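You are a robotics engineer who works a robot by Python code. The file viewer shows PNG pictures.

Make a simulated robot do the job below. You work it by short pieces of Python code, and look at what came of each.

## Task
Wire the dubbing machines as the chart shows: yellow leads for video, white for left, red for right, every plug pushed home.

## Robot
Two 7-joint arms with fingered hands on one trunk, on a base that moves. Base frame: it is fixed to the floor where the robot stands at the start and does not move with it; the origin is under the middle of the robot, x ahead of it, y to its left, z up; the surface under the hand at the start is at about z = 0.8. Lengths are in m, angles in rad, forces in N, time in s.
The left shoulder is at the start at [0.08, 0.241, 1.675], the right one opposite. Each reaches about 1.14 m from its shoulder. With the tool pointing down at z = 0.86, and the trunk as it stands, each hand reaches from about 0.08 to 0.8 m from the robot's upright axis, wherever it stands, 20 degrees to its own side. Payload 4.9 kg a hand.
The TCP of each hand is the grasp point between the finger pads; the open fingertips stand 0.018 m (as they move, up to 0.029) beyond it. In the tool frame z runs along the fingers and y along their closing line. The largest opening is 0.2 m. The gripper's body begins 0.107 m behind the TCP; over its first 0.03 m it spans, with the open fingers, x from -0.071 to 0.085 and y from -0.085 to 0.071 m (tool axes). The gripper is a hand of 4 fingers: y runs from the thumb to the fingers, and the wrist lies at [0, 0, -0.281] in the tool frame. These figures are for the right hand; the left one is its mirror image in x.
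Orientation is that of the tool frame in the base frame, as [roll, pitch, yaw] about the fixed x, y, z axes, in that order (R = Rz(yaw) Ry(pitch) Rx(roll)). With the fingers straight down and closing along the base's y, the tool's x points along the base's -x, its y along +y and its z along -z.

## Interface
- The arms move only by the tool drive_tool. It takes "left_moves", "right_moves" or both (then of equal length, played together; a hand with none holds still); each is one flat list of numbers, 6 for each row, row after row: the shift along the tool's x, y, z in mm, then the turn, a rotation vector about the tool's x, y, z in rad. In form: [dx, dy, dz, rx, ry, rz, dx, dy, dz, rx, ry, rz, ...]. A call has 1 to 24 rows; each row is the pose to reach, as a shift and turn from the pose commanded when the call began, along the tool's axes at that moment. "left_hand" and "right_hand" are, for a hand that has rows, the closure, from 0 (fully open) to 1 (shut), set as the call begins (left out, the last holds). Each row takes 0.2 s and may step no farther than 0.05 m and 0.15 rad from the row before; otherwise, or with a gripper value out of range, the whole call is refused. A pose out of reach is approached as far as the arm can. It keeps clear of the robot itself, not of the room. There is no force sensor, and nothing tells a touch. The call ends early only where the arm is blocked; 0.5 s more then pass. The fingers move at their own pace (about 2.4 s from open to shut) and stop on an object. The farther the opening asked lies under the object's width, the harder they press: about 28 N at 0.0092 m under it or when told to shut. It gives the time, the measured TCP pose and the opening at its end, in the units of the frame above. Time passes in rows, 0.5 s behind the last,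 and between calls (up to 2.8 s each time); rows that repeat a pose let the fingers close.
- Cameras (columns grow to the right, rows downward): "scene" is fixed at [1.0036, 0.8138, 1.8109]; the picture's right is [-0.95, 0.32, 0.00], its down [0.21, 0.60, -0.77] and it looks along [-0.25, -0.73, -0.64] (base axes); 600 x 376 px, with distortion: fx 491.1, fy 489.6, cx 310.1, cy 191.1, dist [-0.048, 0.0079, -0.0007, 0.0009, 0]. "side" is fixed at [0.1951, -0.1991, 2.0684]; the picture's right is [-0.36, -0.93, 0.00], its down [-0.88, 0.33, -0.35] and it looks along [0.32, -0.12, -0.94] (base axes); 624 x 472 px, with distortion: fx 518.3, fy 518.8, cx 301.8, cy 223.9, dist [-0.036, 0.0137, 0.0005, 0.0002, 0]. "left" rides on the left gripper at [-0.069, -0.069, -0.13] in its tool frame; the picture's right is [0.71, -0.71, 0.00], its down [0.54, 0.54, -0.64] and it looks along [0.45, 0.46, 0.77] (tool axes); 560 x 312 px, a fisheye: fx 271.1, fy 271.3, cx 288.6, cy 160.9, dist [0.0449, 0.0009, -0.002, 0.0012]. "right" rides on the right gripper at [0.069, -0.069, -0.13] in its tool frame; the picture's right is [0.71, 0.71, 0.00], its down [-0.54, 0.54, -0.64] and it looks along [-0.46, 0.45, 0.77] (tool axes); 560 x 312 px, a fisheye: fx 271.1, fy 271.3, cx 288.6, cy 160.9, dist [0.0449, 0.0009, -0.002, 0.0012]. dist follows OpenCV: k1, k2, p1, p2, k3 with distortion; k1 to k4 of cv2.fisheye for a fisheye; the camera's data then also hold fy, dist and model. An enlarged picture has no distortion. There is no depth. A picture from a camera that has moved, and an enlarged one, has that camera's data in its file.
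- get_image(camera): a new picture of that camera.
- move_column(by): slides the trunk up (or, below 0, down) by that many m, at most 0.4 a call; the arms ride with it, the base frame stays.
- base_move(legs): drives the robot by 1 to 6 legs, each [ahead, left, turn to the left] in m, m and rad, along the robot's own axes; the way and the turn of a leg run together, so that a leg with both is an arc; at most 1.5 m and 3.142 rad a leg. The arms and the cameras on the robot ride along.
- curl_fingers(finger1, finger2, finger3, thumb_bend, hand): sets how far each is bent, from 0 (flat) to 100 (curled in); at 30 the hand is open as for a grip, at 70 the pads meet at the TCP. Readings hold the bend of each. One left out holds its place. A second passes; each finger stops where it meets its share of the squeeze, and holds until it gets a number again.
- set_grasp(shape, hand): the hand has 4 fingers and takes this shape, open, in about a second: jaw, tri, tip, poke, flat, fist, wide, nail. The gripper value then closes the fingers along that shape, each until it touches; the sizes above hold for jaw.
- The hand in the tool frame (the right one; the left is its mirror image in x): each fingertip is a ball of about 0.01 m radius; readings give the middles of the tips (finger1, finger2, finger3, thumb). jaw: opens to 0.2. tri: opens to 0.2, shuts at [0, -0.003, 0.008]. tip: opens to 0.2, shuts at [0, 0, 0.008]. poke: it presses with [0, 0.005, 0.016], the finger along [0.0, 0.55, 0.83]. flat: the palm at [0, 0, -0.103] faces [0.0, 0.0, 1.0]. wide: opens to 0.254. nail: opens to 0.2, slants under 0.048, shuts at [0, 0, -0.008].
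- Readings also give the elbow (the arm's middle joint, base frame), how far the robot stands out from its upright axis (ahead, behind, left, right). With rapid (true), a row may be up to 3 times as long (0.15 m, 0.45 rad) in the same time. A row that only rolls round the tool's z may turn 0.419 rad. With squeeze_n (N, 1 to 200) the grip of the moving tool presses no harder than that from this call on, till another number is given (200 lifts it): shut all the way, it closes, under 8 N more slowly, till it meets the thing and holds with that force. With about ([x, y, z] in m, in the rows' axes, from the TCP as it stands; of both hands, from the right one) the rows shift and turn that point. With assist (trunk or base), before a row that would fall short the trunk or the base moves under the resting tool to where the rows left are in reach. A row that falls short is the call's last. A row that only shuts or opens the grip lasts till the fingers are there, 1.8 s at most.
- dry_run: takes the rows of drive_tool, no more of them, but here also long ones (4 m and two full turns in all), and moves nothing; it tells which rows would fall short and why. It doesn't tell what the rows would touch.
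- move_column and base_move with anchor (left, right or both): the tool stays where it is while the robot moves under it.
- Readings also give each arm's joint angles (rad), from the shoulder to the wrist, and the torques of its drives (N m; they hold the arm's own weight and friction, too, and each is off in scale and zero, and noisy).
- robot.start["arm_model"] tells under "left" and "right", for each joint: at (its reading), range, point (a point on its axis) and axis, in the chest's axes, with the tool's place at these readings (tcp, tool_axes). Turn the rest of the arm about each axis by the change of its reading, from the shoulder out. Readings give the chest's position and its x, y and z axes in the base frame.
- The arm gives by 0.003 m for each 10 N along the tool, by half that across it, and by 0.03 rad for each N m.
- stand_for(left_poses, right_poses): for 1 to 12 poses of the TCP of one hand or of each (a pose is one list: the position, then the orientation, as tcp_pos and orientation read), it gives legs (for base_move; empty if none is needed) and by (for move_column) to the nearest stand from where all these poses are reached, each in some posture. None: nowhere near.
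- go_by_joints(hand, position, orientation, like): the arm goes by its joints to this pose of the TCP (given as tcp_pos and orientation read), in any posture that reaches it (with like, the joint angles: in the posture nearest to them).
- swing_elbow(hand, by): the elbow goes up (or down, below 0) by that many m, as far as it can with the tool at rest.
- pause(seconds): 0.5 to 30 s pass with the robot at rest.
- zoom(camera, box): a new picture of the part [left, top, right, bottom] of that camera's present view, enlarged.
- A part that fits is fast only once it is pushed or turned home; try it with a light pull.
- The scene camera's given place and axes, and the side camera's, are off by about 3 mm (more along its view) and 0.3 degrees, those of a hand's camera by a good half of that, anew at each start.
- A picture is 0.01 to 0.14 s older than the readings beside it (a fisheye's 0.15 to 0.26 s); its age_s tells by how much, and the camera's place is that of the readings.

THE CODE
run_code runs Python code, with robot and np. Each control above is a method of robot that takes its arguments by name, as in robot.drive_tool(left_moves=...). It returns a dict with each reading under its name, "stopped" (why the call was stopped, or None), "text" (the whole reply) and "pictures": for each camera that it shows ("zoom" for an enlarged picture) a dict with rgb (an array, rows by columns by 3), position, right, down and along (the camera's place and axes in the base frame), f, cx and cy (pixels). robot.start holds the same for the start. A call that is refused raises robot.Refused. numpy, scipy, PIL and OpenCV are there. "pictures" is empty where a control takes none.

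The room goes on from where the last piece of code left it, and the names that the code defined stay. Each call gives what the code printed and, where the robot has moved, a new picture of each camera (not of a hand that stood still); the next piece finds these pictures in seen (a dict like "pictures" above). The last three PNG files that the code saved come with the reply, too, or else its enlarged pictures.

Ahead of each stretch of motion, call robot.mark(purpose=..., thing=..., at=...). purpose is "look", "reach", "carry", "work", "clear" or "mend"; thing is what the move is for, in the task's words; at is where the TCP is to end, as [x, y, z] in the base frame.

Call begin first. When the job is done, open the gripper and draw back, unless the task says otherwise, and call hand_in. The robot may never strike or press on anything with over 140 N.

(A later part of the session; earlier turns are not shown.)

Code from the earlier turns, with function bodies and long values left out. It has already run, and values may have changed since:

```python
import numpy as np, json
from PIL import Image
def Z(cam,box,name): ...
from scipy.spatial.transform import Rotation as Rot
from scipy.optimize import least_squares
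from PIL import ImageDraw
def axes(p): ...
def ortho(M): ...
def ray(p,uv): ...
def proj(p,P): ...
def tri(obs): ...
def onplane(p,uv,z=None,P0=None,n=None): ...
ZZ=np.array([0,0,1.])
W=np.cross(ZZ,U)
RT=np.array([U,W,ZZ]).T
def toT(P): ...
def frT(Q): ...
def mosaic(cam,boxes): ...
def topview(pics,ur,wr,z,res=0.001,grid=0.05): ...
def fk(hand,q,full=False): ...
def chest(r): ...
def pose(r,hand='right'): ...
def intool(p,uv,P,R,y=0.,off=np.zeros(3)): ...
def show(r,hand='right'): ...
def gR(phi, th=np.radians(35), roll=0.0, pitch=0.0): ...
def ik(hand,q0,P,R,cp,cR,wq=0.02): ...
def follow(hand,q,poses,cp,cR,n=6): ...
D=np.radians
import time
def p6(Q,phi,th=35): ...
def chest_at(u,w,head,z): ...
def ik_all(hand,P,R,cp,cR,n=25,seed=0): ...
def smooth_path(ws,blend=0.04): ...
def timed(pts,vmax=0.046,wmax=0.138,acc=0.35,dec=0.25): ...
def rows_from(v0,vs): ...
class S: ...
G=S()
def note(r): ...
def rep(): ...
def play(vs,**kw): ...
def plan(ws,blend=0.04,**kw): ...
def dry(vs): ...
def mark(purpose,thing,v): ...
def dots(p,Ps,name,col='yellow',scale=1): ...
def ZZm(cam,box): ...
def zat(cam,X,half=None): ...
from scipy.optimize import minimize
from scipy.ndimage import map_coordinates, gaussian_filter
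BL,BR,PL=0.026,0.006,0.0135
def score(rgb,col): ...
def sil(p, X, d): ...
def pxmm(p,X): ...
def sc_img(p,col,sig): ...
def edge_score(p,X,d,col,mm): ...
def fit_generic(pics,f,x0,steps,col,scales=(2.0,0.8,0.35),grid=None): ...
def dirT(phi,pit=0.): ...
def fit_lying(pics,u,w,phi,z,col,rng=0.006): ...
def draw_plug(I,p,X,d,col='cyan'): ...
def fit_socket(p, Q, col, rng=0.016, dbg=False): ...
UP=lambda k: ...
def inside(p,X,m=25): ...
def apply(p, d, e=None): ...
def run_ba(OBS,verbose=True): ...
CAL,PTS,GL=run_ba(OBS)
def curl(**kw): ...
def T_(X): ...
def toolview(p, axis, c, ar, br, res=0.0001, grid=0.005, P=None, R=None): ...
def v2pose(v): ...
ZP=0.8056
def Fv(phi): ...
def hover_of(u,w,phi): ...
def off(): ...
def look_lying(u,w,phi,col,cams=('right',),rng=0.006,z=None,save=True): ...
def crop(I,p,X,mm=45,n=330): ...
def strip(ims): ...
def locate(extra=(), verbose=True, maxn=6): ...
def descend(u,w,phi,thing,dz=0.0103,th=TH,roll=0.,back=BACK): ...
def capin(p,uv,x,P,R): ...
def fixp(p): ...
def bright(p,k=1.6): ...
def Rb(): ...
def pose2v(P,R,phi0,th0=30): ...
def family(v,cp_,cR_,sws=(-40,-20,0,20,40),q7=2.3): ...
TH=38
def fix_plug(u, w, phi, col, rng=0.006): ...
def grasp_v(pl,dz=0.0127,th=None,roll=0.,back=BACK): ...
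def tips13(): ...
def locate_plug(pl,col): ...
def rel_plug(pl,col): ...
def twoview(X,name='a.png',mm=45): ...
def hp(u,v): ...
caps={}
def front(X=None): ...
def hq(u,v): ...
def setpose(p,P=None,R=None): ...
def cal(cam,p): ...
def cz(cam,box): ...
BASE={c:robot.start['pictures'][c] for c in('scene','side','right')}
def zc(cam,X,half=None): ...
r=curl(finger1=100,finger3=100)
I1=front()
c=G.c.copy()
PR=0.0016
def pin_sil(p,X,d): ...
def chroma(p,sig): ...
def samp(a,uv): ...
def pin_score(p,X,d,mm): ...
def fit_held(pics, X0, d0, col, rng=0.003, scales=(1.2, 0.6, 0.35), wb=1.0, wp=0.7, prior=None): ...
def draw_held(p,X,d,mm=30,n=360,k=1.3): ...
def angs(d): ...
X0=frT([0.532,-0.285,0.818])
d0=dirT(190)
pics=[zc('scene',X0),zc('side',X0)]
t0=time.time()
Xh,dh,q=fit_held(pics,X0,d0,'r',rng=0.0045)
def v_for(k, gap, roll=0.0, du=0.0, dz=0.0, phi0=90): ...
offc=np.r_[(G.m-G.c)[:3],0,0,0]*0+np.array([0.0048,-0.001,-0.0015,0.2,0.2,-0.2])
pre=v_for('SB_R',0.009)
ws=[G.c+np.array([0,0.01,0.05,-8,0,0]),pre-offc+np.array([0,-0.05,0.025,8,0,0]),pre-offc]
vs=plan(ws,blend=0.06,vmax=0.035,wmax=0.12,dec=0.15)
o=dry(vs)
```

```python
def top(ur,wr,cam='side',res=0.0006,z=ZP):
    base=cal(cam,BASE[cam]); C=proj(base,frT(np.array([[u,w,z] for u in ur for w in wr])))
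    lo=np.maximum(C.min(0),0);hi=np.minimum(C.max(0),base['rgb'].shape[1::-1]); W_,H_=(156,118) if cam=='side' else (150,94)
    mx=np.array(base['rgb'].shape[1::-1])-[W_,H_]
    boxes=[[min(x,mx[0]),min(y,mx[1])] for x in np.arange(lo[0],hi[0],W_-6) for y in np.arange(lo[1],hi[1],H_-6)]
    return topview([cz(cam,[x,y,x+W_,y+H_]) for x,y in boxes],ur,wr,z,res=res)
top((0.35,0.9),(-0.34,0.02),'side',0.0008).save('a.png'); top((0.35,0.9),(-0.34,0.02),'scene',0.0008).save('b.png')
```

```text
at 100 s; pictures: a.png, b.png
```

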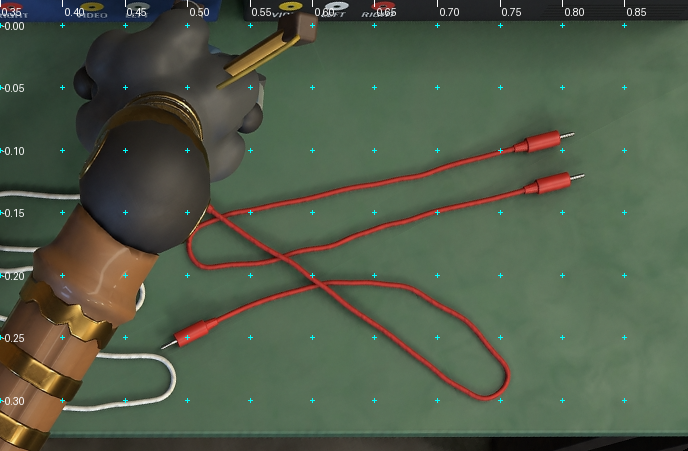

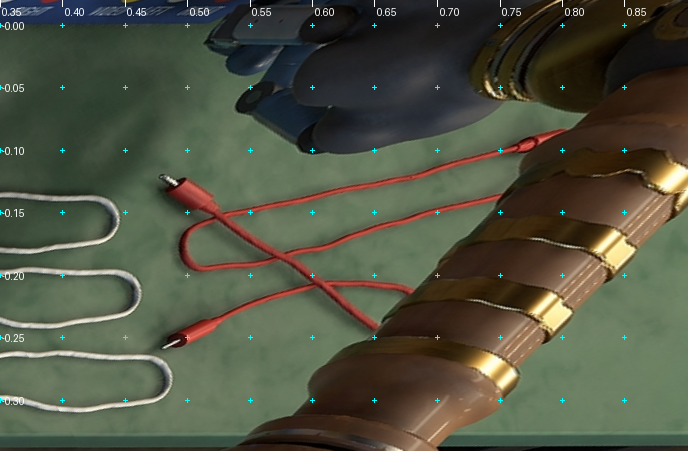

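```python
def fit_wide(cam,u,w,phi,col,z=None):
    z=ZP if z is None else z
    p=zc(cam,frT([u,w,z])); g=[np.array([a,b,c]) for a in np.arange(-.009,.0091,.003) for b in np.arange(-.009,.0091,.003) for c in(-12,0,12)]
    x,q=fit_generic([p],lambda x:(frT([x[0],x[1],z]),dirT(x[2])),[u,w,phi],[0.001,0.001,4],col,grid=g); return x,q,p
x,q,p=fit_wide('scene',0.499,-0.134,143,'r'); print(x,q); pn=x
crop(draw_plug(Image.fromarray(p['rgb']),p,frT([x[0],x[1],ZP]),dirT(x[2])),p,frT([x[0],x[1],ZP])).save('a.png')
TH=45
tg=grasp_v(pn); mark('mend','red lead plug',tg)
r=curl(finger1=66.5,finger3=66.5)
G.off=np.array([0.004,-0.0015,-0.0015,0.2,0.1,-0.2])
c=tg-G.off+np.array([0,0,0.016,0,0,0])
vs=plan([G.c+np.array([0.005,-0.05,0.015,15,3,0]),c+np.array([0,0,0.015,0,0,0]),c],blend=0.05,vmax=0.035,dec=0.15); o=dry(vs)
if 'every row' in o['text']: play(vs)
p,x,q=locate_plug(pn,'r')
```

```text
[  0.5013  -0.1348 147.3633] 0.5399842262268066
t 102.5 bend [66.0, 100.0, 66.0, 81.0] tips [[0.02, -0.001, 0.0087], [-0.0001, -0.026, -0.0579], [-0.0188, 0.0008, 0.0073], [-0.0002, 0.0135, -0.0148]] None
14 rows: every row is in reach
right fingertips at the last pose, as now bent (base frame): [[0.343, -0.506, 0.827], [0.311, -0.491, 0.893], [0.337, -0.468, 0.828], [0.314, -0.49, 0.835]]
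t 105.8 stopped None | cmd [ 0.5006 -0.1354  0.8298] [147.2  44.9   0.2] | meas-cmd mm [ 4.3 -1.7 -2.4] deg [ 0.16 -0.   -0.14]
  tips [-0.0001, -0.026, -0.0579] [-0.0006, 0.0128, -0.0117] q [-0.323, -0.667, 1.66, 1.365, 1.456, -1.513, 1.473] tau [0.62, -21.48, 9.63, 9.31, 1.48, 0.03, 0.08] elbow [ 0.43 -0.57  1.11] chest z 1.459
hand-cam plug [  0.4996  -0.1346 143.1622] 0.42 pinch err (meas frame) [ 2.1 -0.1 15.1]
at 106 s; pictures: scene, right, side, a.png
```

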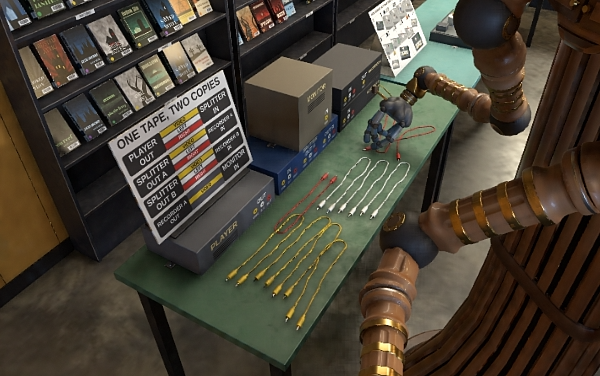

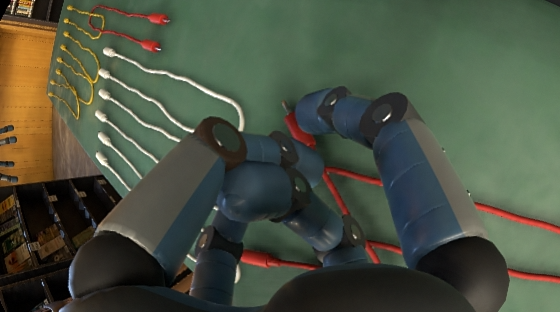

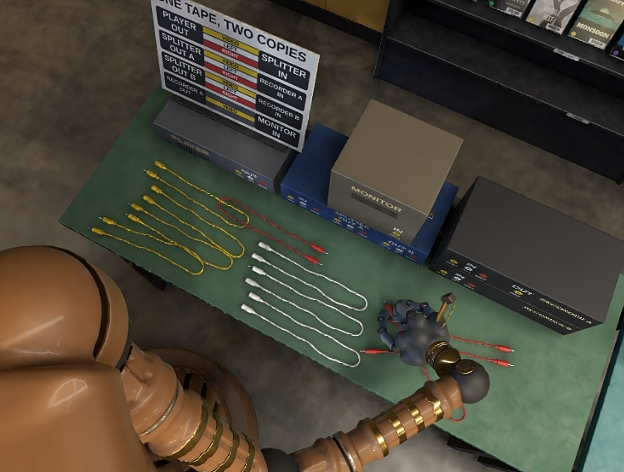

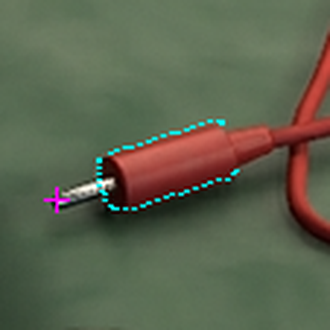

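```python
def fit_lying(pics,u,w,phi,z,col,rng=0.006,drng=(0,)):
    for p in pics: p.pop('k',None)
    f=lambda x:(frT([x[0],x[1],z]),dirT(x[2]))
    E=lambda x,mm:-sum(edge_score(p,*f(x),col,mm)+0.5*pin_score(p,*f(x),min(mm,0.8)) for p in pics)/len(pics)
    st_=0.002 if rng<0.007 else 0.003
    g=[np.array([u+a,w+b,phi+c]) for a in np.arange(-rng,rng+1e-9,st_) for b in np.arange(-rng,rng+1e-9,st_) for c in drng]
    steps=np.array([0.001,0.001,3.]);best=None
    for x in sorted(g,key=lambda y:-sum(edge_score(p,*f(y),col,2.0) for p in pics))[:2]:
        for mm in (1.6,0.7,0.35):
            s=minimize(lambda y:E(x+y*steps,mm),np.zeros(3),method='Nelder-Mead',options=dict(initial_simplex=np.vstack([np.zeros(3),np.eye(3)*mm]),xatol=0.03,fatol=2e-4,maxiter=200)); x=x+s.x*steps
        if best is None or s.fun<best[0]: best=(s.fun,x)
    x=best[1]; return x,float(np.mean([edge_score(p,*f(x),col,0.35) for p in pics]))
X=frT([pn[0],pn[1],ZP]); pics=[zc(c,X) for c in('scene','side','right')]; ims=[]
for p in pics:
    x,q=fit_lying([p],*pn,ZP,'r',0.004); print(x,q); ims.append(draw_held(p,frT([x[0],x[1],ZP]),dirT(x[2]),40))
strip(ims).save('a.png')
```

```text
[  0.502   -0.1352 145.5274] 0.3319890797138214
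[  0.5003  -0.135  145.0749] 0.38835516571998596
[  0.4996  -0.1346 144.0448] 0.4131951630115509
at 106 s; pictures: a.png
```

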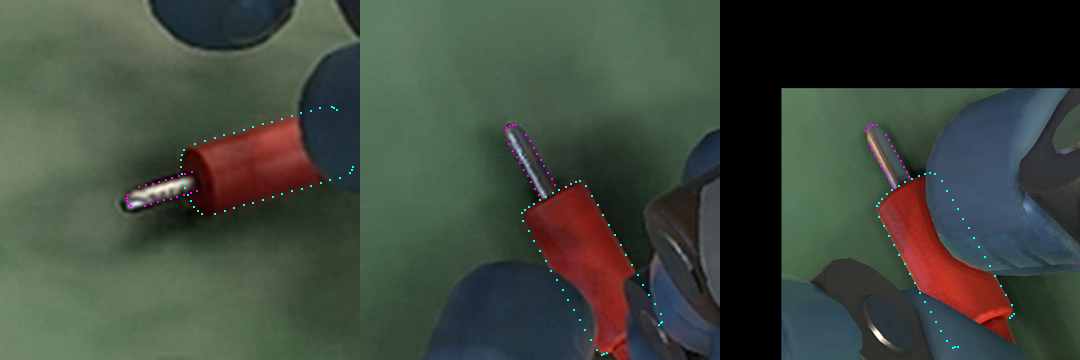

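```python
r=curl(thumb_bend=83)
tg=grasp_v([0.4996,-0.1346,144.7],dz=0.0132); e=tg-G.m; e[2]=(tg[2]-(G.c[2]-0.0020)); c=G.c+e
play([G.c+e*np.array([1,1,0.25,1,1,1]),G.c+e*np.array([1,1,0.7,1,1,1]),c-np.array([0,0,-0.0005,0,0,0]),c]); print(tips13())
p,x,q=locate_plug([0.4996,-0.1346,144.7],'r'); X=frT([x[0],x[1],ZP])
print('tool',np.round(G.R.T@(X-G.P)*1000,1))
z=zc('scene',X+np.array([0,0,0.02]),(40,25)); sd=zc('side',X+np.array([0,0,0.02]))
Image.fromarray(bright(z,1.3)['rgb']).save('b.png');Image.fromarray(bright(sd,1.3)['rgb']).save('c.png')
```

```text
t 107.1 bend [66.0, 100.0, 66.0, 82.0] tips [[0.02, -0.001, 0.0087], [-0.0002, -0.0234, -0.0582], [-0.0188, 0.0008, 0.0073], [0.0004, 0.0161, -0.0155]] None
t 108.4 stopped None | cmd [ 0.4985 -0.1352  0.8148] [144.6  45.    0.1] | meas-cmd mm [ 3.4 -0.6 -1.7] deg [ 0.14 -0.22 -0.03]
  tips [-0.0004, -0.0252, -0.0583] [0.0004, 0.0161, -0.0155] q [-0.304, -0.642, 1.649, 1.358, 1.433, -1.48, 1.485] tau [0.25, -20.33, 9.37, 9.43, 1.49, 0.07, 0.1] elbow [ 0.42 -0.57  1.1 ] chest z 1.459
([0.02, -0.001, 0.0087], [-0.0188, 0.0008, 0.0073])
hand-cam plug [  0.4976  -0.1348 144.0907] 0.56 pinch err (meas frame) [1.1 1.4 0.8]
tool [-1.7  2.4 16.2]
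at 108 s; pictures: scene, right, side, b.png, c.png
```

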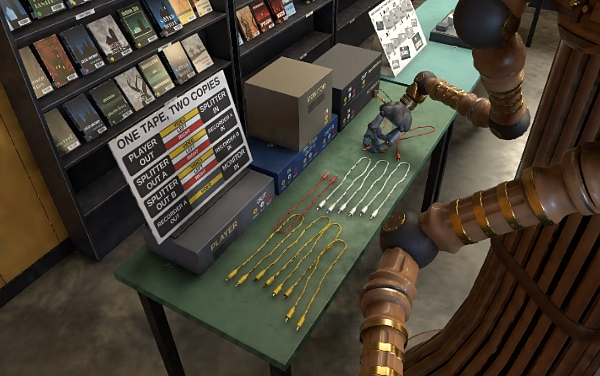

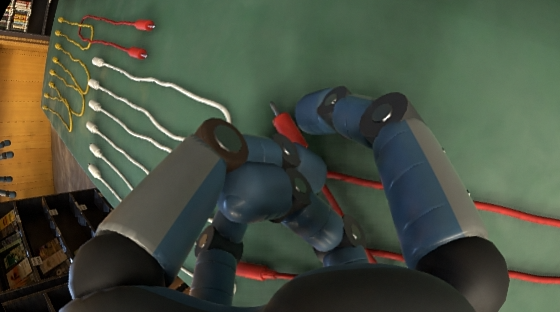

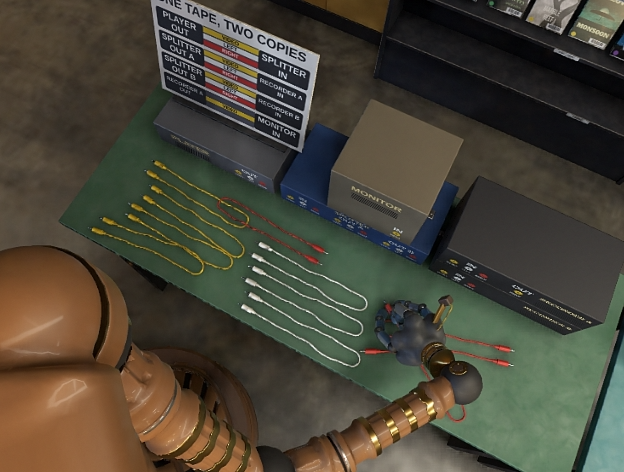

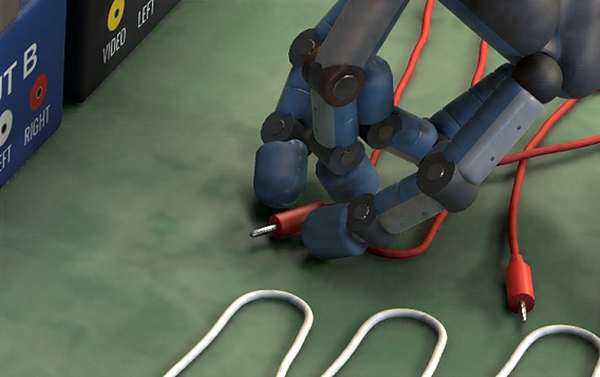

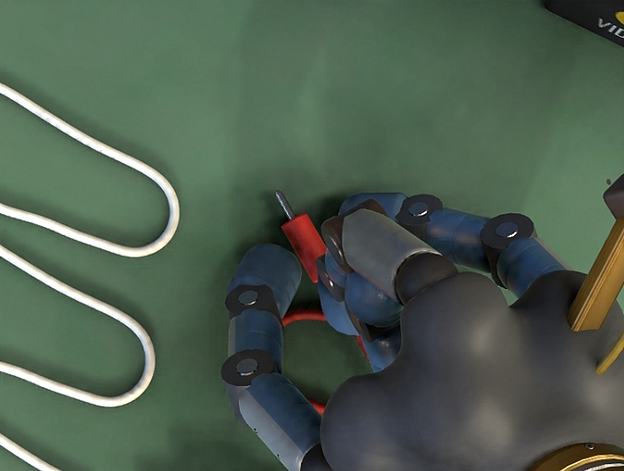

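```python
for nm,a,b in [('f1PIP',(306,46),(507,231)),('f1DIP',(279,127),(419,209)),('f3PIP',(435,171),(247,367)),('f3DIP',(361,211),(249,299)),('pinN',(250,235),(278,192)),('pinB',(277,227),(292,219))]:
    X_,e=tri([(z,a),(sd,b)]);caps[nm]=X_
    print(nm,'T',toT(X_),'tool',np.round(G.R.T@(X_-G.P)*1000,1),e)
print(G.m)
```

```text
f1PIP T [ 0.5628 -0.1058  0.8593] tool [ 59.6  -9.6 -47.7] [0.47, 0.47]
f1DIP T [ 0.5314 -0.1074  0.8319] tool [ 40.1  -7.8 -10.7] [0.55, 0.55]
f3PIP T [ 0.4949 -0.2017  0.8596] tool [-58.   -9.7 -47.7] [0.25, 0.25]
f3DIP T [ 0.4859 -0.1714  0.8322] tool [-38.4  -8.1 -10.8] [0.27, 0.27]
pinN T [ 0.4793 -0.1196  0.8043] tool [  0.2 -13.5  33.8] [0.25, 0.25]
pinB T [ 0.4891 -0.1283  0.8063] tool [-1.2 -5.7 23.2] [0.39, 0.39]
[  0.5019  -0.1358   0.8131 144.7418  44.782    0.1146]
at 108 s; pictures: none, as the robot has not moved
```

```python
def shift_tool(dx=0,dy=0,dz=0): return np.r_[(G.R@np.array([dx,dy,dz]))@RT,0,0,0]
c=G.c+shift_tool(dx=-0.0019)+np.array([0,0,-0.0008,0,0,0]); play([c,c])
def inhand(X0,d0,col,cams=('scene','side'),rng=0.003):
    pics=[zc(c,X0+d0*0.013) for c in cams]; Xh,dh,q=fit_held(pics,X0,d0,col,rng=rng)
    print('plug T',toT(Xh),angs(dh),'tool',np.round(G.R.T@(Xh-G.P)*1000,1),np.round(G.R.T@dh,3),[(float(a),float(b)) for a,b in q]); return Xh,dh,pics
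def hv_(): return Image.fromarray(bright(cz('right',[255,85,335,165]),1.3)['rgb']).resize((330,330),Image.LANCZOS)
I0=hv_()
r=curl(finger1=70,finger3=70); print(r['right_joint torques']); I1=hv_()
c=G.c.copy(); play([c+np.array([0,0,d,0,0,0]) for d in (0.001,0.003,0.006,0.008,0.008)]); print(tips13()); I2=hv_()
strip([I0,I1,I2]).save('a.png')
Xh,dh,pics=inhand(frT([0.5003,-0.135,0.811]),dirT(145),'r',rng=0.0045)
strip([draw_held(p,Xh,dh,45) for p in pics]).save('b.png')
```

```text
t 109.3 stopped None | cmd [ 0.4974 -0.1367  0.814 ] [144.6  45.    0.1] | meas-cmd mm [ 4.7  0.1 -2.1] deg [ 0.14 -0.22 -0.03]
  tips [-0.0006, -0.0239, -0.0589] [0.0002, 0.0161, -0.019] q [-0.298, -0.641, 1.646, 1.36, 1.431, -1.48, 1.484] tau [-0.22, -20.8, 9.54, 8.99, 1.51, -0.07, 0.09] elbow [ 0.41 -0.57  1.1 ] chest z 1.459
t 110.5 bend [69.0, 100.0, 68.0, 83.0] tips [[0.0107, 0.0, 0.0108], [-0.0006, -0.0239, -0.0589], [-0.0122, 0.0, 0.01], [0.0, 0.016, -0.0172]] None
[-0.48, -19.54, 8.13, 7.82, 0.8, 0.15, 0.02]
t 112.1 stopped None | cmd [ 0.4974 -0.1367  0.822 ] [144.6  45.    0.1] | meas-cmd mm [ 4.4 -0.6 -1.4] deg [ 0.14 -0.16 -0.14]
  tips [-0.0006, -0.0239, -0.0589] [0.0, 0.016, -0.0184] q [-0.29, -0.644, 1.644, 1.382, 1.433, -1.489, 1.499] tau [0.48, -20.18, 9.54, 9.46, 1.58, -0.04, 0.04] elbow [ 0.42 -0.58  1.1 ] chest z 1.4581
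([0.0116, -0.0004, 0.0087], [-0.013, -0.0021, 0.0085])
plug T [ 0.4997 -0.1363  0.8056] [145.5  -0.4] tool [-0.5  8.9 20.3] [-0.013 -0.704  0.71 ] [(0.10000000149011612, 0.5699999928474426), (0.18000000715255737, 0.4300000071525574)]
at 112 s; pictures: scene, right, side, a.png, b.png
```

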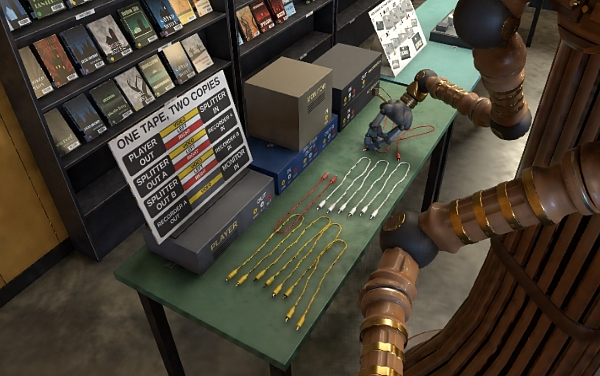

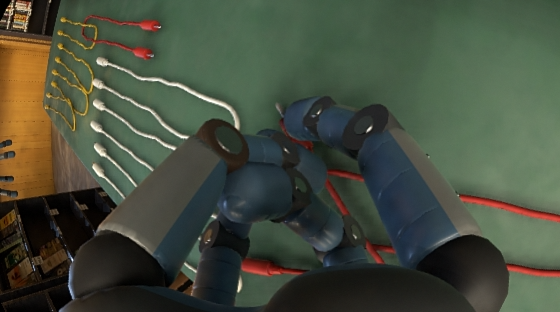

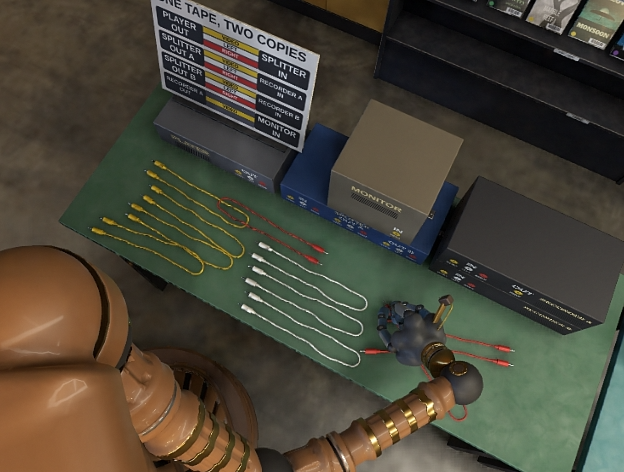

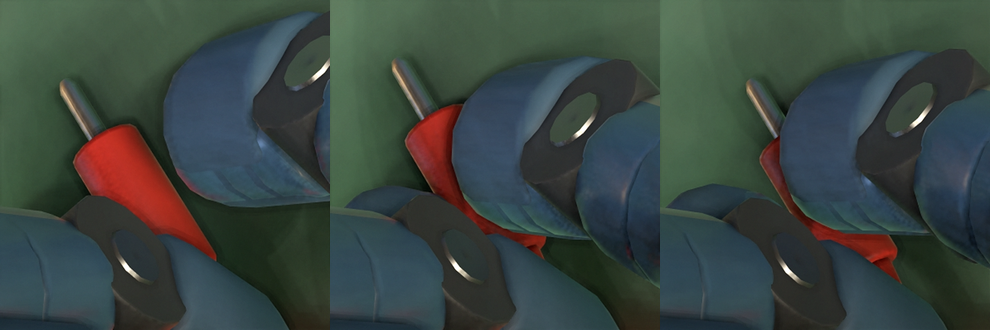

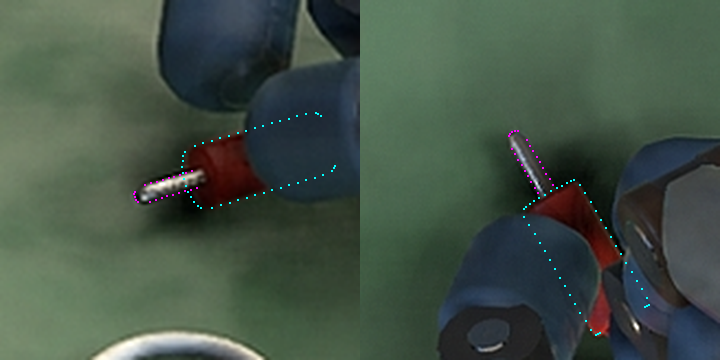

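```python
for i in range(4):
    r=robot.pause(seconds=0.5); note(r); print(r['clock'],r['right_bend'],r['right_width'],r['right_fingertips'])
z=zc('scene',G.P,(25,16)); Image.fromarray(bright(z,1.5)['rgb']).save('a.png')
Image.fromarray(bright(cz('right',[240,80,350,190]),1.5)['rgb']).save('b.png')
```

```text
112.6 [70.0, 100.0, 70.0, 82.0] 0.016 [[0.0099, -0.0001, 0.0073], [-0.0003, -0.0254, -0.0596], [-0.0104, -0.0002, 0.0084], [0.0003, 0.0159, -0.0163]]
113.1 [70.0, 100.0, 70.0, 84.0] 0.0146 [[0.0099, -0.0001, 0.0073], [-0.0003, -0.0238, -0.0589], [-0.0104, -0.0002, 0.0084], [0.0004, 0.0144, -0.0148]]
113.6 [70.0, 100.0, 70.0, 82.0] 0.0173 [[0.0099, -0.0001, 0.0073], [-0.0003, -0.0238, -0.0589], [-0.0104, -0.0002, 0.0084], [-0.0003, 0.0162, -0.0183]]
114.1 [70.0, 100.0, 70.0, 82.0] 0.0149 [[0.0099, -0.0001, 0.0073], [-0.0003, -0.0238, -0.0589], [-0.0104, -0.0002, 0.0084], [0.0001, 0.0147, -0.0155]]
at 114 s; pictures: scene, right, side, a.png, b.png
```

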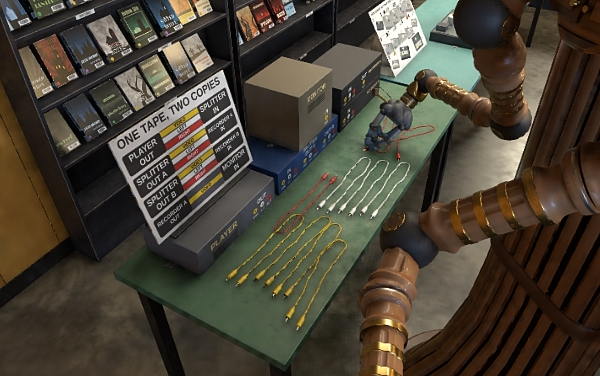

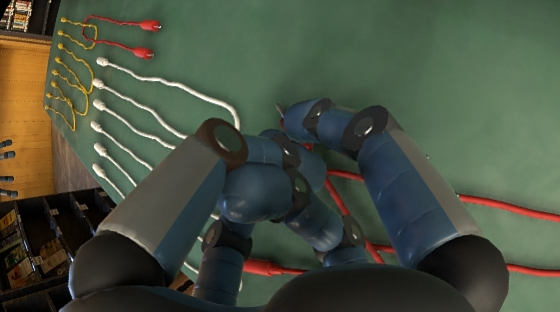

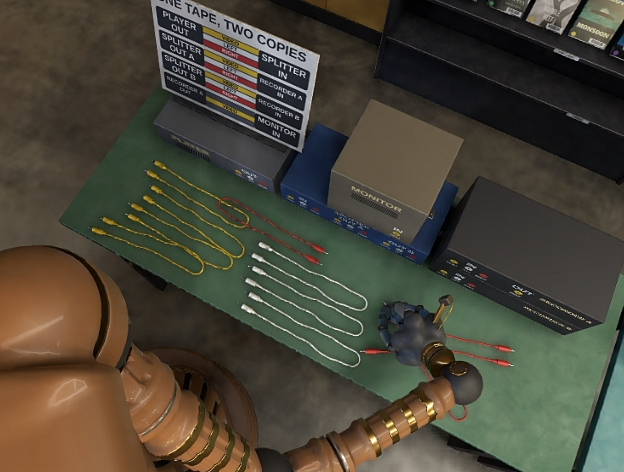

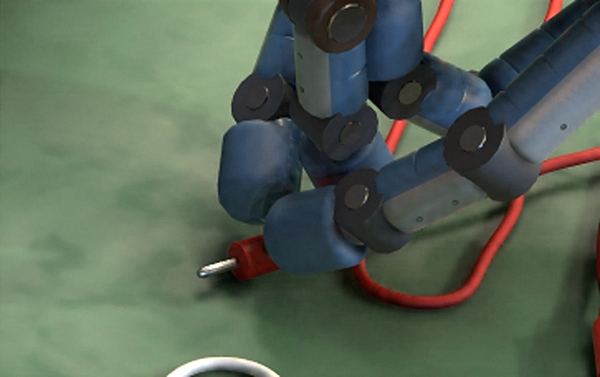

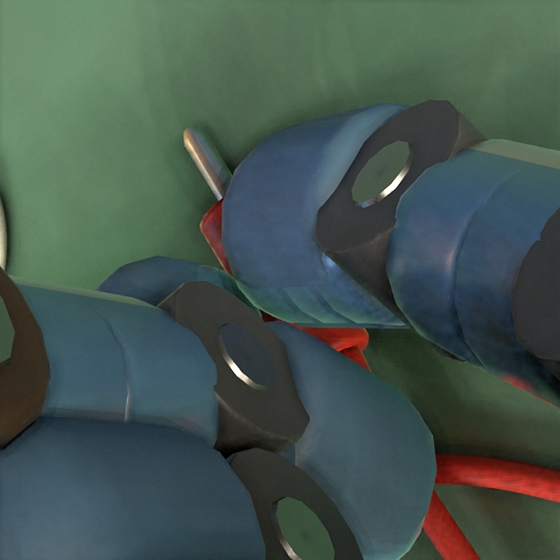

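```python
TH=33
c=G.c+np.array([0,0,0.016,0,-12,0]); mark('mend','red lead plug',c)
play(plan([c],vmax=0.02,wmax=0.1),squeeze_n=3)
r=curl(finger1=52,finger3=52,thumb_bend=88)
r=curl(finger1=100,finger3=100)
r=curl(finger2=100)
r=robot.pause(seconds=0.5); note(r); print(r['clock'],r['right_bend'],r['right_fingertips'])
Image.new('RGB',(8,8)).save('a.png')
```

```text
t 115.8 stopped None | cmd [ 0.4974 -0.1367  0.838 ] [144.6  33.    0.1] | meas-cmd mm [ 4.6 -1.8 -2.3] deg [ 0.08  0.2  -0.03]
  tips [-0.0003, -0.0238, -0.0589] [-0.0003, 0.0148, -0.0158] q [-0.262, -0.686, 1.567, 1.569, 1.262, -1.484, 1.7] tau [0.39, -20.05, 10.44, 9.13, 1.24, 0.19, 0.04] elbow [ 0.43 -0.59  1.11] chest z 1.4581
t 117.1 bend [69.0, 100.0, 69.0, 85.0] tips [[0.0131, 0.0003, 0.0085], [0.0002, -0.0239, -0.06], [-0.0126, -0.0003, 0.0083], [-0.0003, 0.0174, -0.019]] None
t 118.3 bend [71.0, 100.0, 71.0, 86.0] tips [[0.0074, 0.0003, 0.0046], [0.0002, -0.0239, -0.06], [-0.0068, -0.0005, 0.0052], [-0.0003, 0.018, -0.0202]] None
t 119.2 bend [71.0, 100.0, 71.0, 85.0] tips [[0.0074, 0.0003, 0.0046], [-0.0002, -0.0223, -0.0616], [-0.0068, -0.0005, 0.0052], [0.0, 0.0188, -0.0197]] None
119.7 [71.0, 100.0, 71.0, 87.0] [[0.0074, 0.0003, 0.0046], [-0.0002, -0.0223, -0.0616], [-0.0068, -0.0005, 0.0052], [0.0, 0.0188, -0.0197]]
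at 120 s; pictures: scene, right, side, a.png
```

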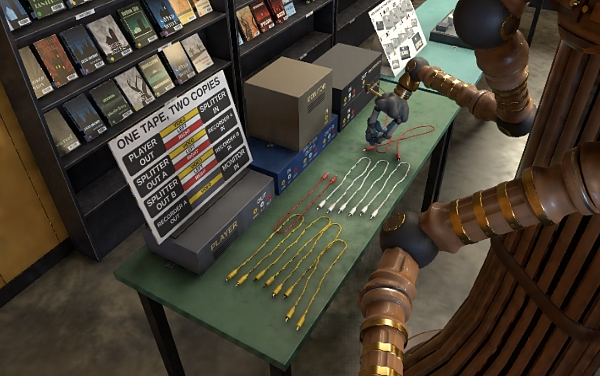

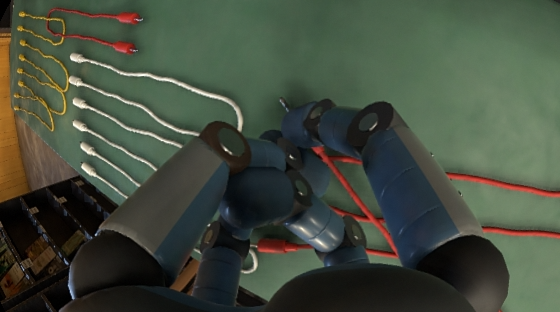

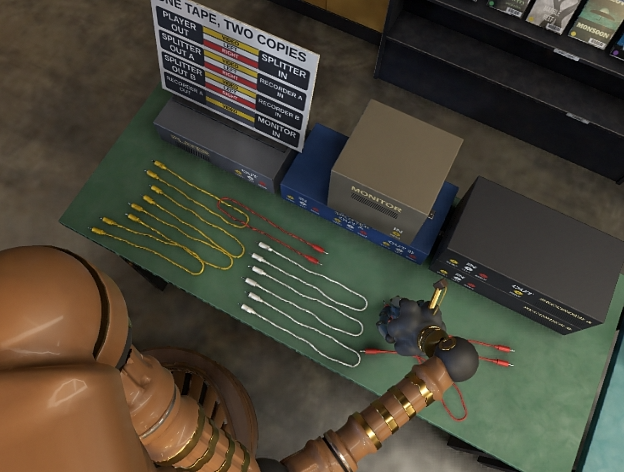

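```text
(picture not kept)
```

```python
def wait(s=0.5):
    r=robot.pause(seconds=s); note(r); print(r['clock'],r['right_bend'],r['right_fingertips']); return r
r=curl(finger1=52,finger3=52)
for i in range(6):
    if G.r['right_fingertips'][0][0]>0.05: break
    wait(0.6)
Image.new('RGB',(8,8)).save('a.png')
```

```text
t 121.0 bend [71.0, 100.0, 71.0, 87.0] tips [[0.012, -0.0005, 0.0046], [0.0001, -0.0216, -0.0608], [-0.0104, -0.0001, 0.0049], [0.0, 0.0188, -0.0197]] None
121.6 [70.0, 100.0, 70.0, 86.0] [[0.0135, -0.0004, 0.0046], [0.0, -0.0236, -0.0605], [-0.0121, 0.0003, 0.0053], [0.0, 0.0188, -0.0197]]
122.2 [70.0, 100.0, 70.0, 87.0] [[0.0136, 0.0, 0.0039], [0.0, -0.0236, -0.0605], [-0.0132, 0.0, 0.0048], [0.0003, 0.0183, -0.02]]
122.8 [69.0, 100.0, 70.0, 86.0] [[0.0164, -0.0006, 0.0042], [0.0003, -0.0229, -0.0617], [-0.0154, 0.0006, 0.0047], [0.0003, 0.0183, -0.02]]
123.4 [69.0, 100.0, 69.0, 86.0] [[0.0164, -0.0006, 0.0041], [0.0003, -0.0229, -0.0617], [-0.0162, 0.0002, 0.0051], [0.0003, 0.0183, -0.02]]
124.0 [68.0, 100.0, 69.0, 86.0] [[0.019, 0.0, 0.0031], [0.0003, -0.0229, -0.0617], [-0.0171, 0.0, 0.0051], [0.0003, 0.0183, -0.02]]
124.6 [67.0, 100.0, 68.0, 85.0] [[0.0203, -0.0001, 0.0036], [0.0003, -0.0229, -0.0617], [-0.0184, -0.0002, 0.0051], [0.0003, 0.0183, -0.02]]
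at 125 s; pictures: scene, right, side, a.png
```

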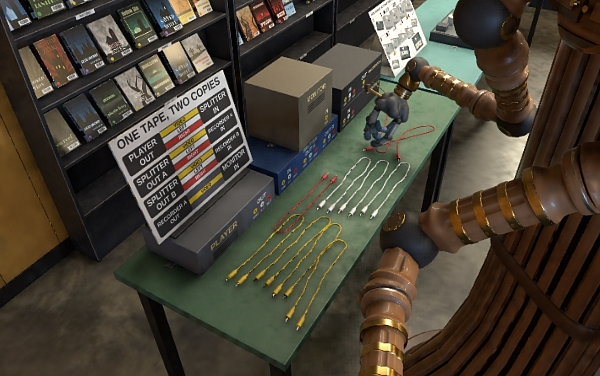

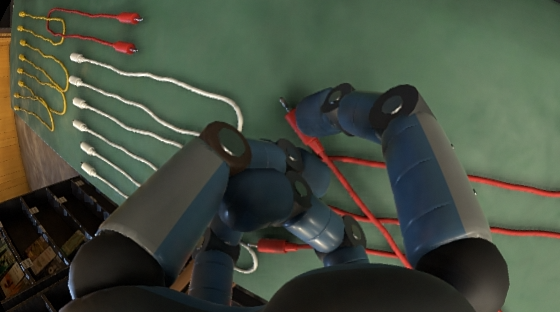

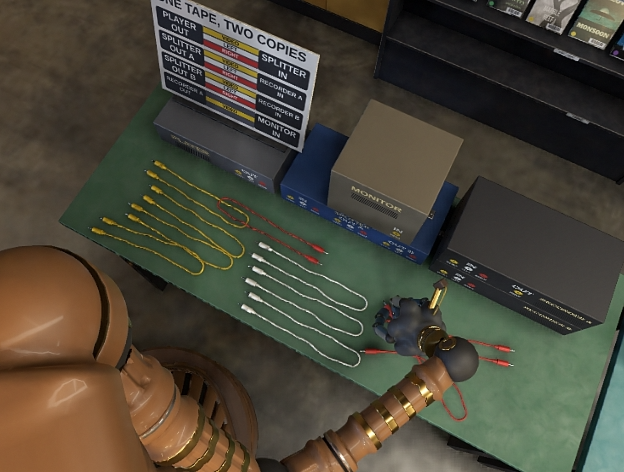

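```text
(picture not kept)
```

```python
r=curl(finger2=100); wait(1.0);
Image.new('RGB',(8,8)).save('a.png')
```

```text
t 125.9 bend [66.0, 100.0, 67.0, 85.0] tips [[0.0247, -0.0003, 0.0051], [0.0001, -0.0235, -0.0631], [-0.021, -0.0003, 0.0052], [0.0003, 0.0183, -0.02]] None
126.9 [65.0, 100.0, 66.0, 86.0] [[0.0267, 0.0, 0.0035], [0.0001, -0.0235, -0.0631], [-0.0224, 0.0002, 0.0048], [0.0003, 0.0183, -0.02]]
at 127 s; pictures: scene, right, side, a.png
```

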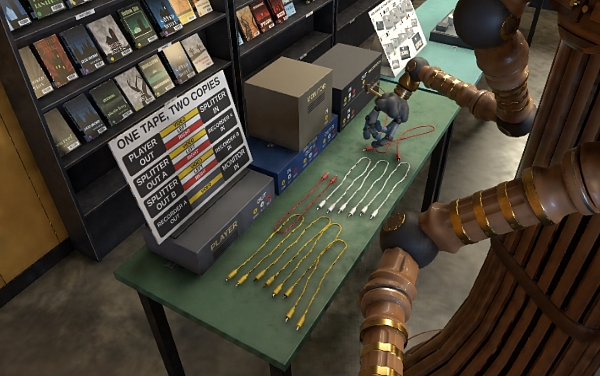

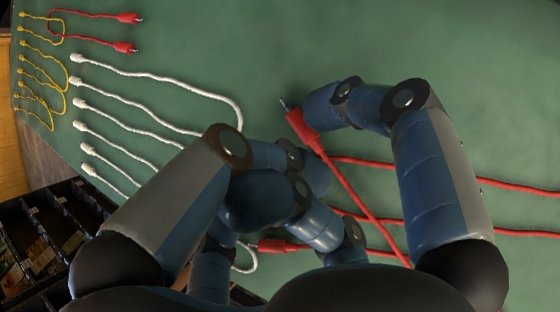

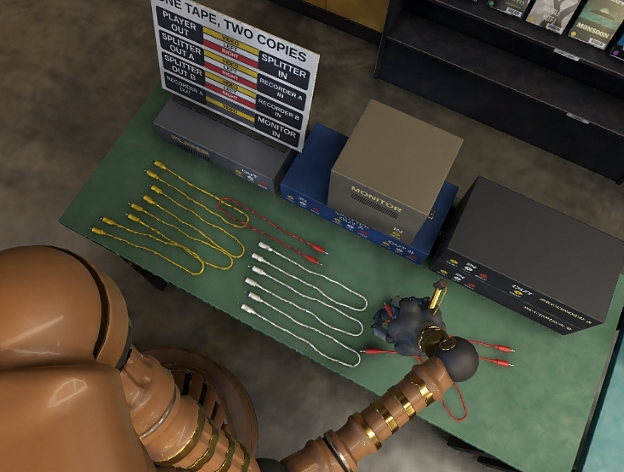

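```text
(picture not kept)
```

```python
play([G.c],squeeze_n=200)
r=curl(finger1=35,finger3=35); wait(0.6)
r=curl(finger1=100,finger3=100); wait(1.0); wait(0.5)
Image.fromarray(bright(zc('scene',G.P,(25,16)),1.5)['rgb']).save('a.png')
```

```text
t 127.6 stopped None | cmd [ 0.4974 -0.1367  0.838 ] [144.6  33.    0.1] | meas-cmd mm [ 4.6 -1.7 -2.3] deg [ 0.08  0.32 -0.03]
  tips [-0.0001, -0.0232, -0.0621] [-0.0003, 0.0192, -0.0205] q [-0.262, -0.686, 1.567, 1.567, 1.262, -1.484, 1.698] tau [0.35, -19.52, 10.54, 9.21, 1.17, 0.24, 0.07] elbow [ 0.43 -0.59  1.11] chest z 1.4581
t 128.9 bend [35.0, 100.0, 36.0, 84.0] tips [[0.0958, 0.0003, 0.0077], [-0.0001, -0.0255, -0.0617], [-0.0947, -0.0001, 0.007], [0.0004, 0.0175, -0.0179]] None
129.5 [35.0, 100.0, 35.0, 85.0] [[0.0972, -0.0004, 0.0082], [0.0, -0.0235, -0.0616], [-0.0966, 0.0002, 0.0081], [-0.0002, 0.0201, -0.0193]]
t 130.8 bend [56.0, 100.0, 56.0, 84.0] tips [[0.0447, -0.0003, 0.0071], [0.0006, -0.0251, -0.0632], [-0.0441, 0.0002, 0.0073], [-0.0002, 0.019, -0.0194]] None
131.8 [75.0, 100.0, 75.0, 87.0] [[0.0092, 0.0007, -0.0097], [0.0004, -0.0232, -0.0621], [-0.0099, 0.0, -0.0094], [-0.0008, 0.0202, -0.0208]]
132.3 [76.0, 100.0, 76.0, 85.0] [[0.0091, 0.0012, -0.0119], [0.0002, -0.0244, -0.0629], [-0.0091, 0.0013, -0.0112], [0.0004, 0.0202, -0.0241]]
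at 132 s; pictures: scene, right, side, a.png
```

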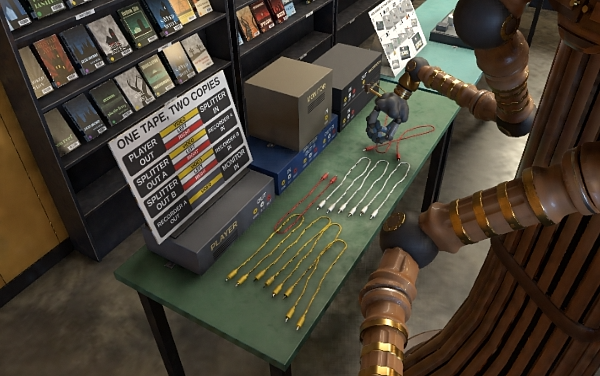

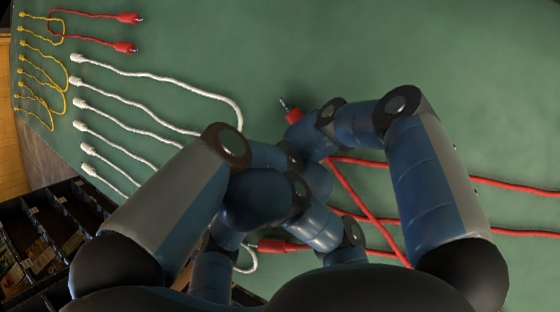

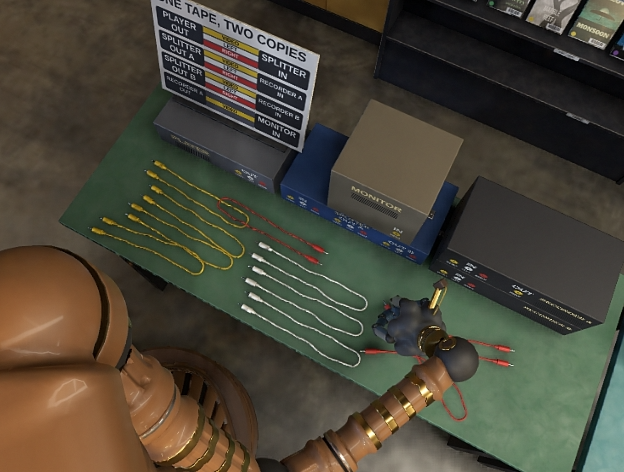

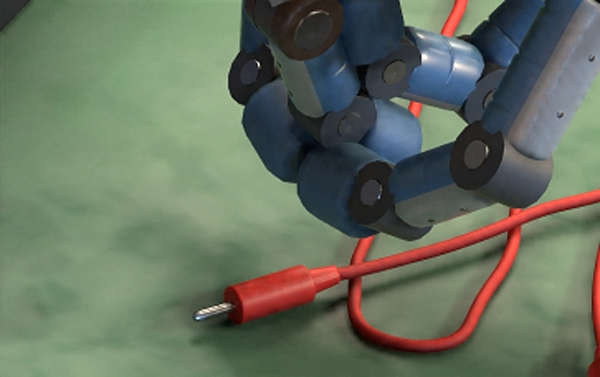

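```python
play([G.c],squeeze_n=3)
r=curl(finger1=30,finger3=30)
for i in range(8):
    if G.r['right_fingertips'][0][0]-G.r['right_fingertips'][2][0]>0.036: break
    wait(0.7)
Image.fromarray(bright(zc('scene',G.P,(25,16)),1.5)['rgb']).save('a.png')
```

```text
t 133.0 stopped None | cmd [ 0.4974 -0.1367  0.838 ] [144.6  33.    0.1] | meas-cmd mm [ 4.6 -1.7 -2.3] deg [ 0.08  0.32 -0.03]
  tips [-0.0003, -0.0229, -0.0632] [0.0004, 0.0202, -0.0241] q [-0.262, -0.686, 1.567, 1.567, 1.262, -1.484, 1.698] tau [0.27, -19.75, 10.37, 9.34, 1.21, 0.25, 0.08] elbow [ 0.43 -0.59  1.11] chest z 1.4581
t 134.3 bend [72.0, 100.0, 72.0, 87.0] tips [[0.0181, -0.0004, -0.0051], [0.0002, -0.0229, -0.0638], [-0.0169, 0.0, -0.0054], [-0.0006, 0.0195, -0.0213]] None
135.0 [68.0, 100.0, 68.0, 85.0] [[0.0227, -0.0001, -0.0007], [0.0002, -0.0229, -0.0638], [-0.0226, -0.0007, -0.0009], [-0.0006, 0.0195, -0.0213]]
at 135 s; pictures: scene, right, side, a.png
```

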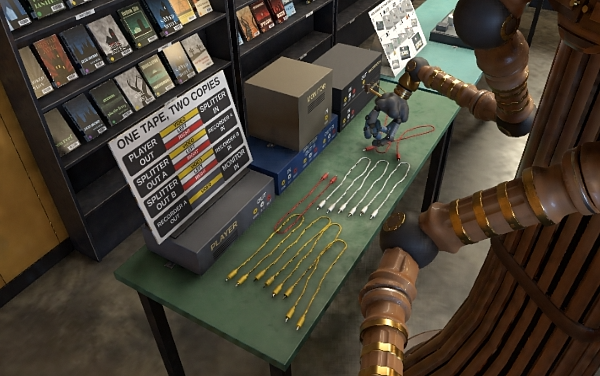

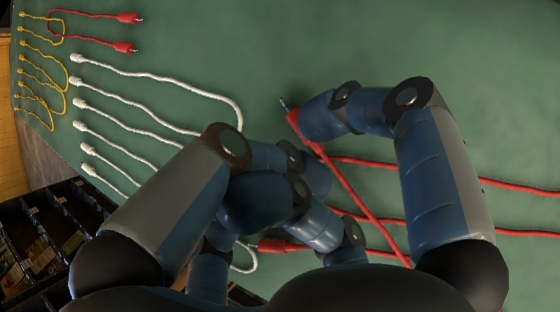

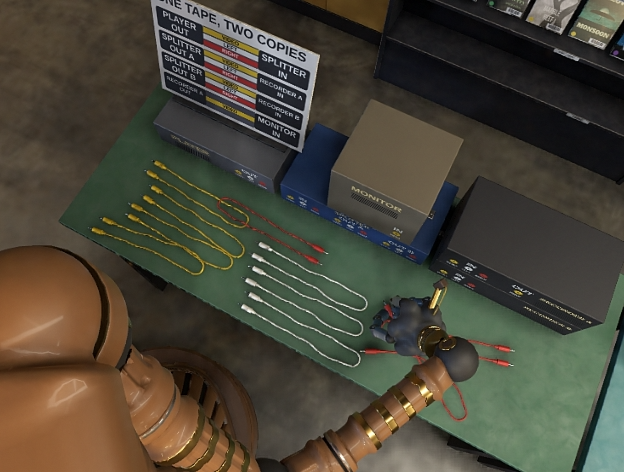

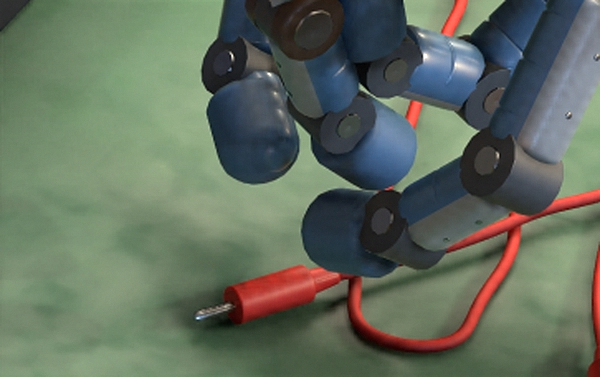

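```python
Pc,Rc=v2pose(G.c)
RB2=np.array([[0,1,0],[-1,0,0],[0,0,1.]])
G.cp=np.array([0,0,-0.007])
def Rb(): return RB2.T
G.c=pose2v(Pc,Rc,324,-33); note(G.r); rep()
TH=38; BACK=0.007
pn=np.array([0.4997,-0.1363,145.5])
tg=grasp_v(pn); tg[3]+=360
c=tg-G.off+np.array([0,0,0.03,0,0,0])
vs=plan([[(G.c[0]+c[0])/2,(G.c[1]+c[1])/2,0.875,415,2,0],c],blend=0.5); o=dry(vs)
```

```text
t 135.0 stopped None | cmd [ 0.5041 -0.1414  0.8506] [324.6 -33.   -0.1] | meas-cmd mm [ 4.6 -1.8 -2.3] deg [ 0.08 -0.32  0.03]
  tips [0.0002, -0.0229, -0.0638] [-0.0006, 0.0195, -0.0213] q [-0.262, -0.686, 1.567, 1.567, 1.262, -1.484, 1.698] tau [0.22, -19.63, 10.47, 9.32, 1.21, 0.22, 0.07] elbow [ 0.43 -0.59  1.11] chest z 1.4581
28 rows: right hand would fall short: row 14 (row 14: joint 3, 7 at its end (1 is at the shoulder); short by 0.001 m and 1.536 rad; another posture of the arm reaches the last pose; with assist the robot looks for a place from which the rows are in reach)
right fingertips at the last pose, as now bent (base frame): [[0.341, -0.461, 0.837], [0.287, -0.49, 0.873], [0.346, -0.507, 0.837], [0.346, -0.483, 0.866]]
at 135 s; pictures: scene, side
```

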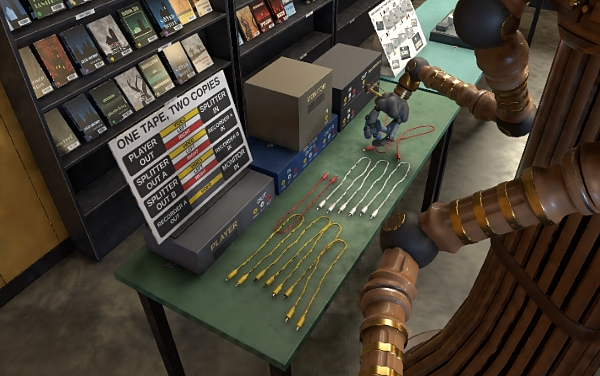

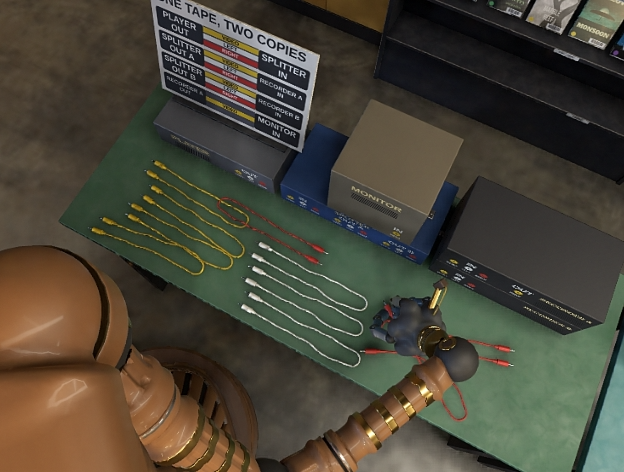

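```python
def rows_from(v0,vs):
    P0,R0=v2pose(v0);out=[];last=np.zeros(3)
    for v in vs:
        P,R=v2pose(v); rv=Rot.from_matrix(R0.T@R).as_rotvec(); n=np.linalg.norm(rv)
        if n>2.0:
            alt=rv*(1-2*np.pi/n)
            if np.linalg.norm(alt-last)<np.linalg.norm(rv-last): rv=alt
        last=rv; out+=list(R0.T@(P-P0)*1000)+list(rv)
    return [float(x) for x in out]
vs=plan([[(G.c[0]+c[0])/2,(G.c[1]+c[1])/2-0.035,0.875,415,2,0],c],blend=0.5); o=dry(vs)
if 'every row' in o['text']:
    mark('mend','red lead plug',tg); r=curl(finger1=100,finger3=100); play(vs); G.c[3]-=360; note(G.r); print(G.r['right_fingertips'])
Image.new('RGB',(8,8)).save('a.png')
```

```text
28 rows: every row is in reach
right fingertips at the last pose, as now bent (base frame): [[0.341, -0.461, 0.837], [0.287, -0.49, 0.873], [0.346, -0.507, 0.837], [0.346, -0.483, 0.866]]
t 136.3 bend [72.0, 100.0, 72.0, 85.0] tips [[0.0165, 0.0001, -0.0055], [0.0002, -0.0229, -0.0638], [-0.0155, -0.0006, -0.0046], [-0.0002, 0.0208, -0.0207]] None
t 142.9 stopped None | cmd [ 0.499  -0.1371  0.8438] [505.3  37.9   0.2] | meas-cmd mm [ 4.5 -1.3 -1.3] deg [ 0.1   0.12 -0.09]
  tips [0.0, -0.0228, -0.066] [0.0, 0.0209, -0.0249] q [-0.305, -0.89, 1.354, 1.504, 1.567, -1.239, -1.489] tau [0.94, -22.51, 11.96, 7.52, 1.17, 0.24, 0.13] elbow [ 0.48 -0.6   1.17] chest z 1.458
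[[0.0098, 0.0006, -0.0108], [0.0, -0.0228, -0.066], [-0.0097, 0.0013, -0.0112], [0.0, 0.0209, -0.0249]]
at 143 s; pictures: scene, right, side, a.png
```

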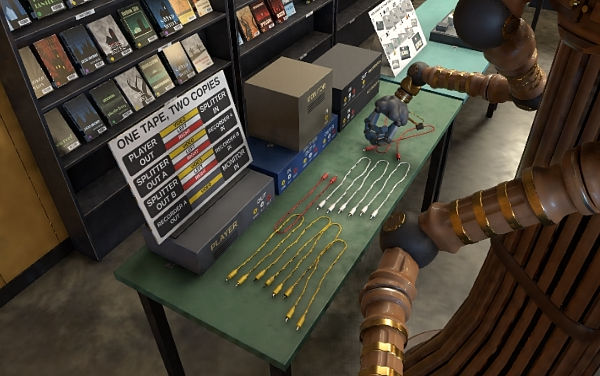

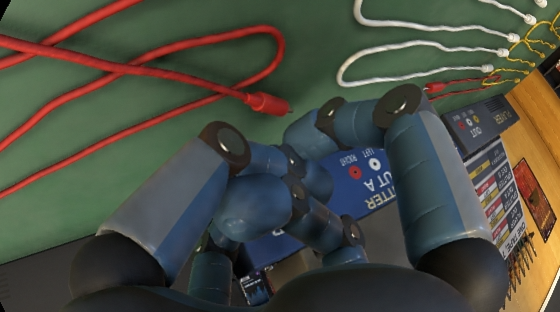

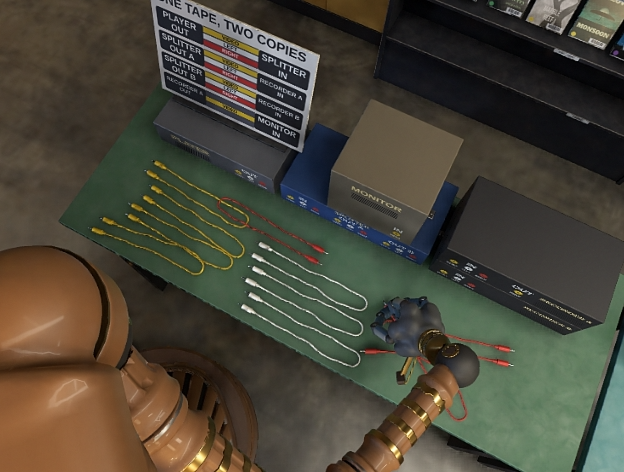

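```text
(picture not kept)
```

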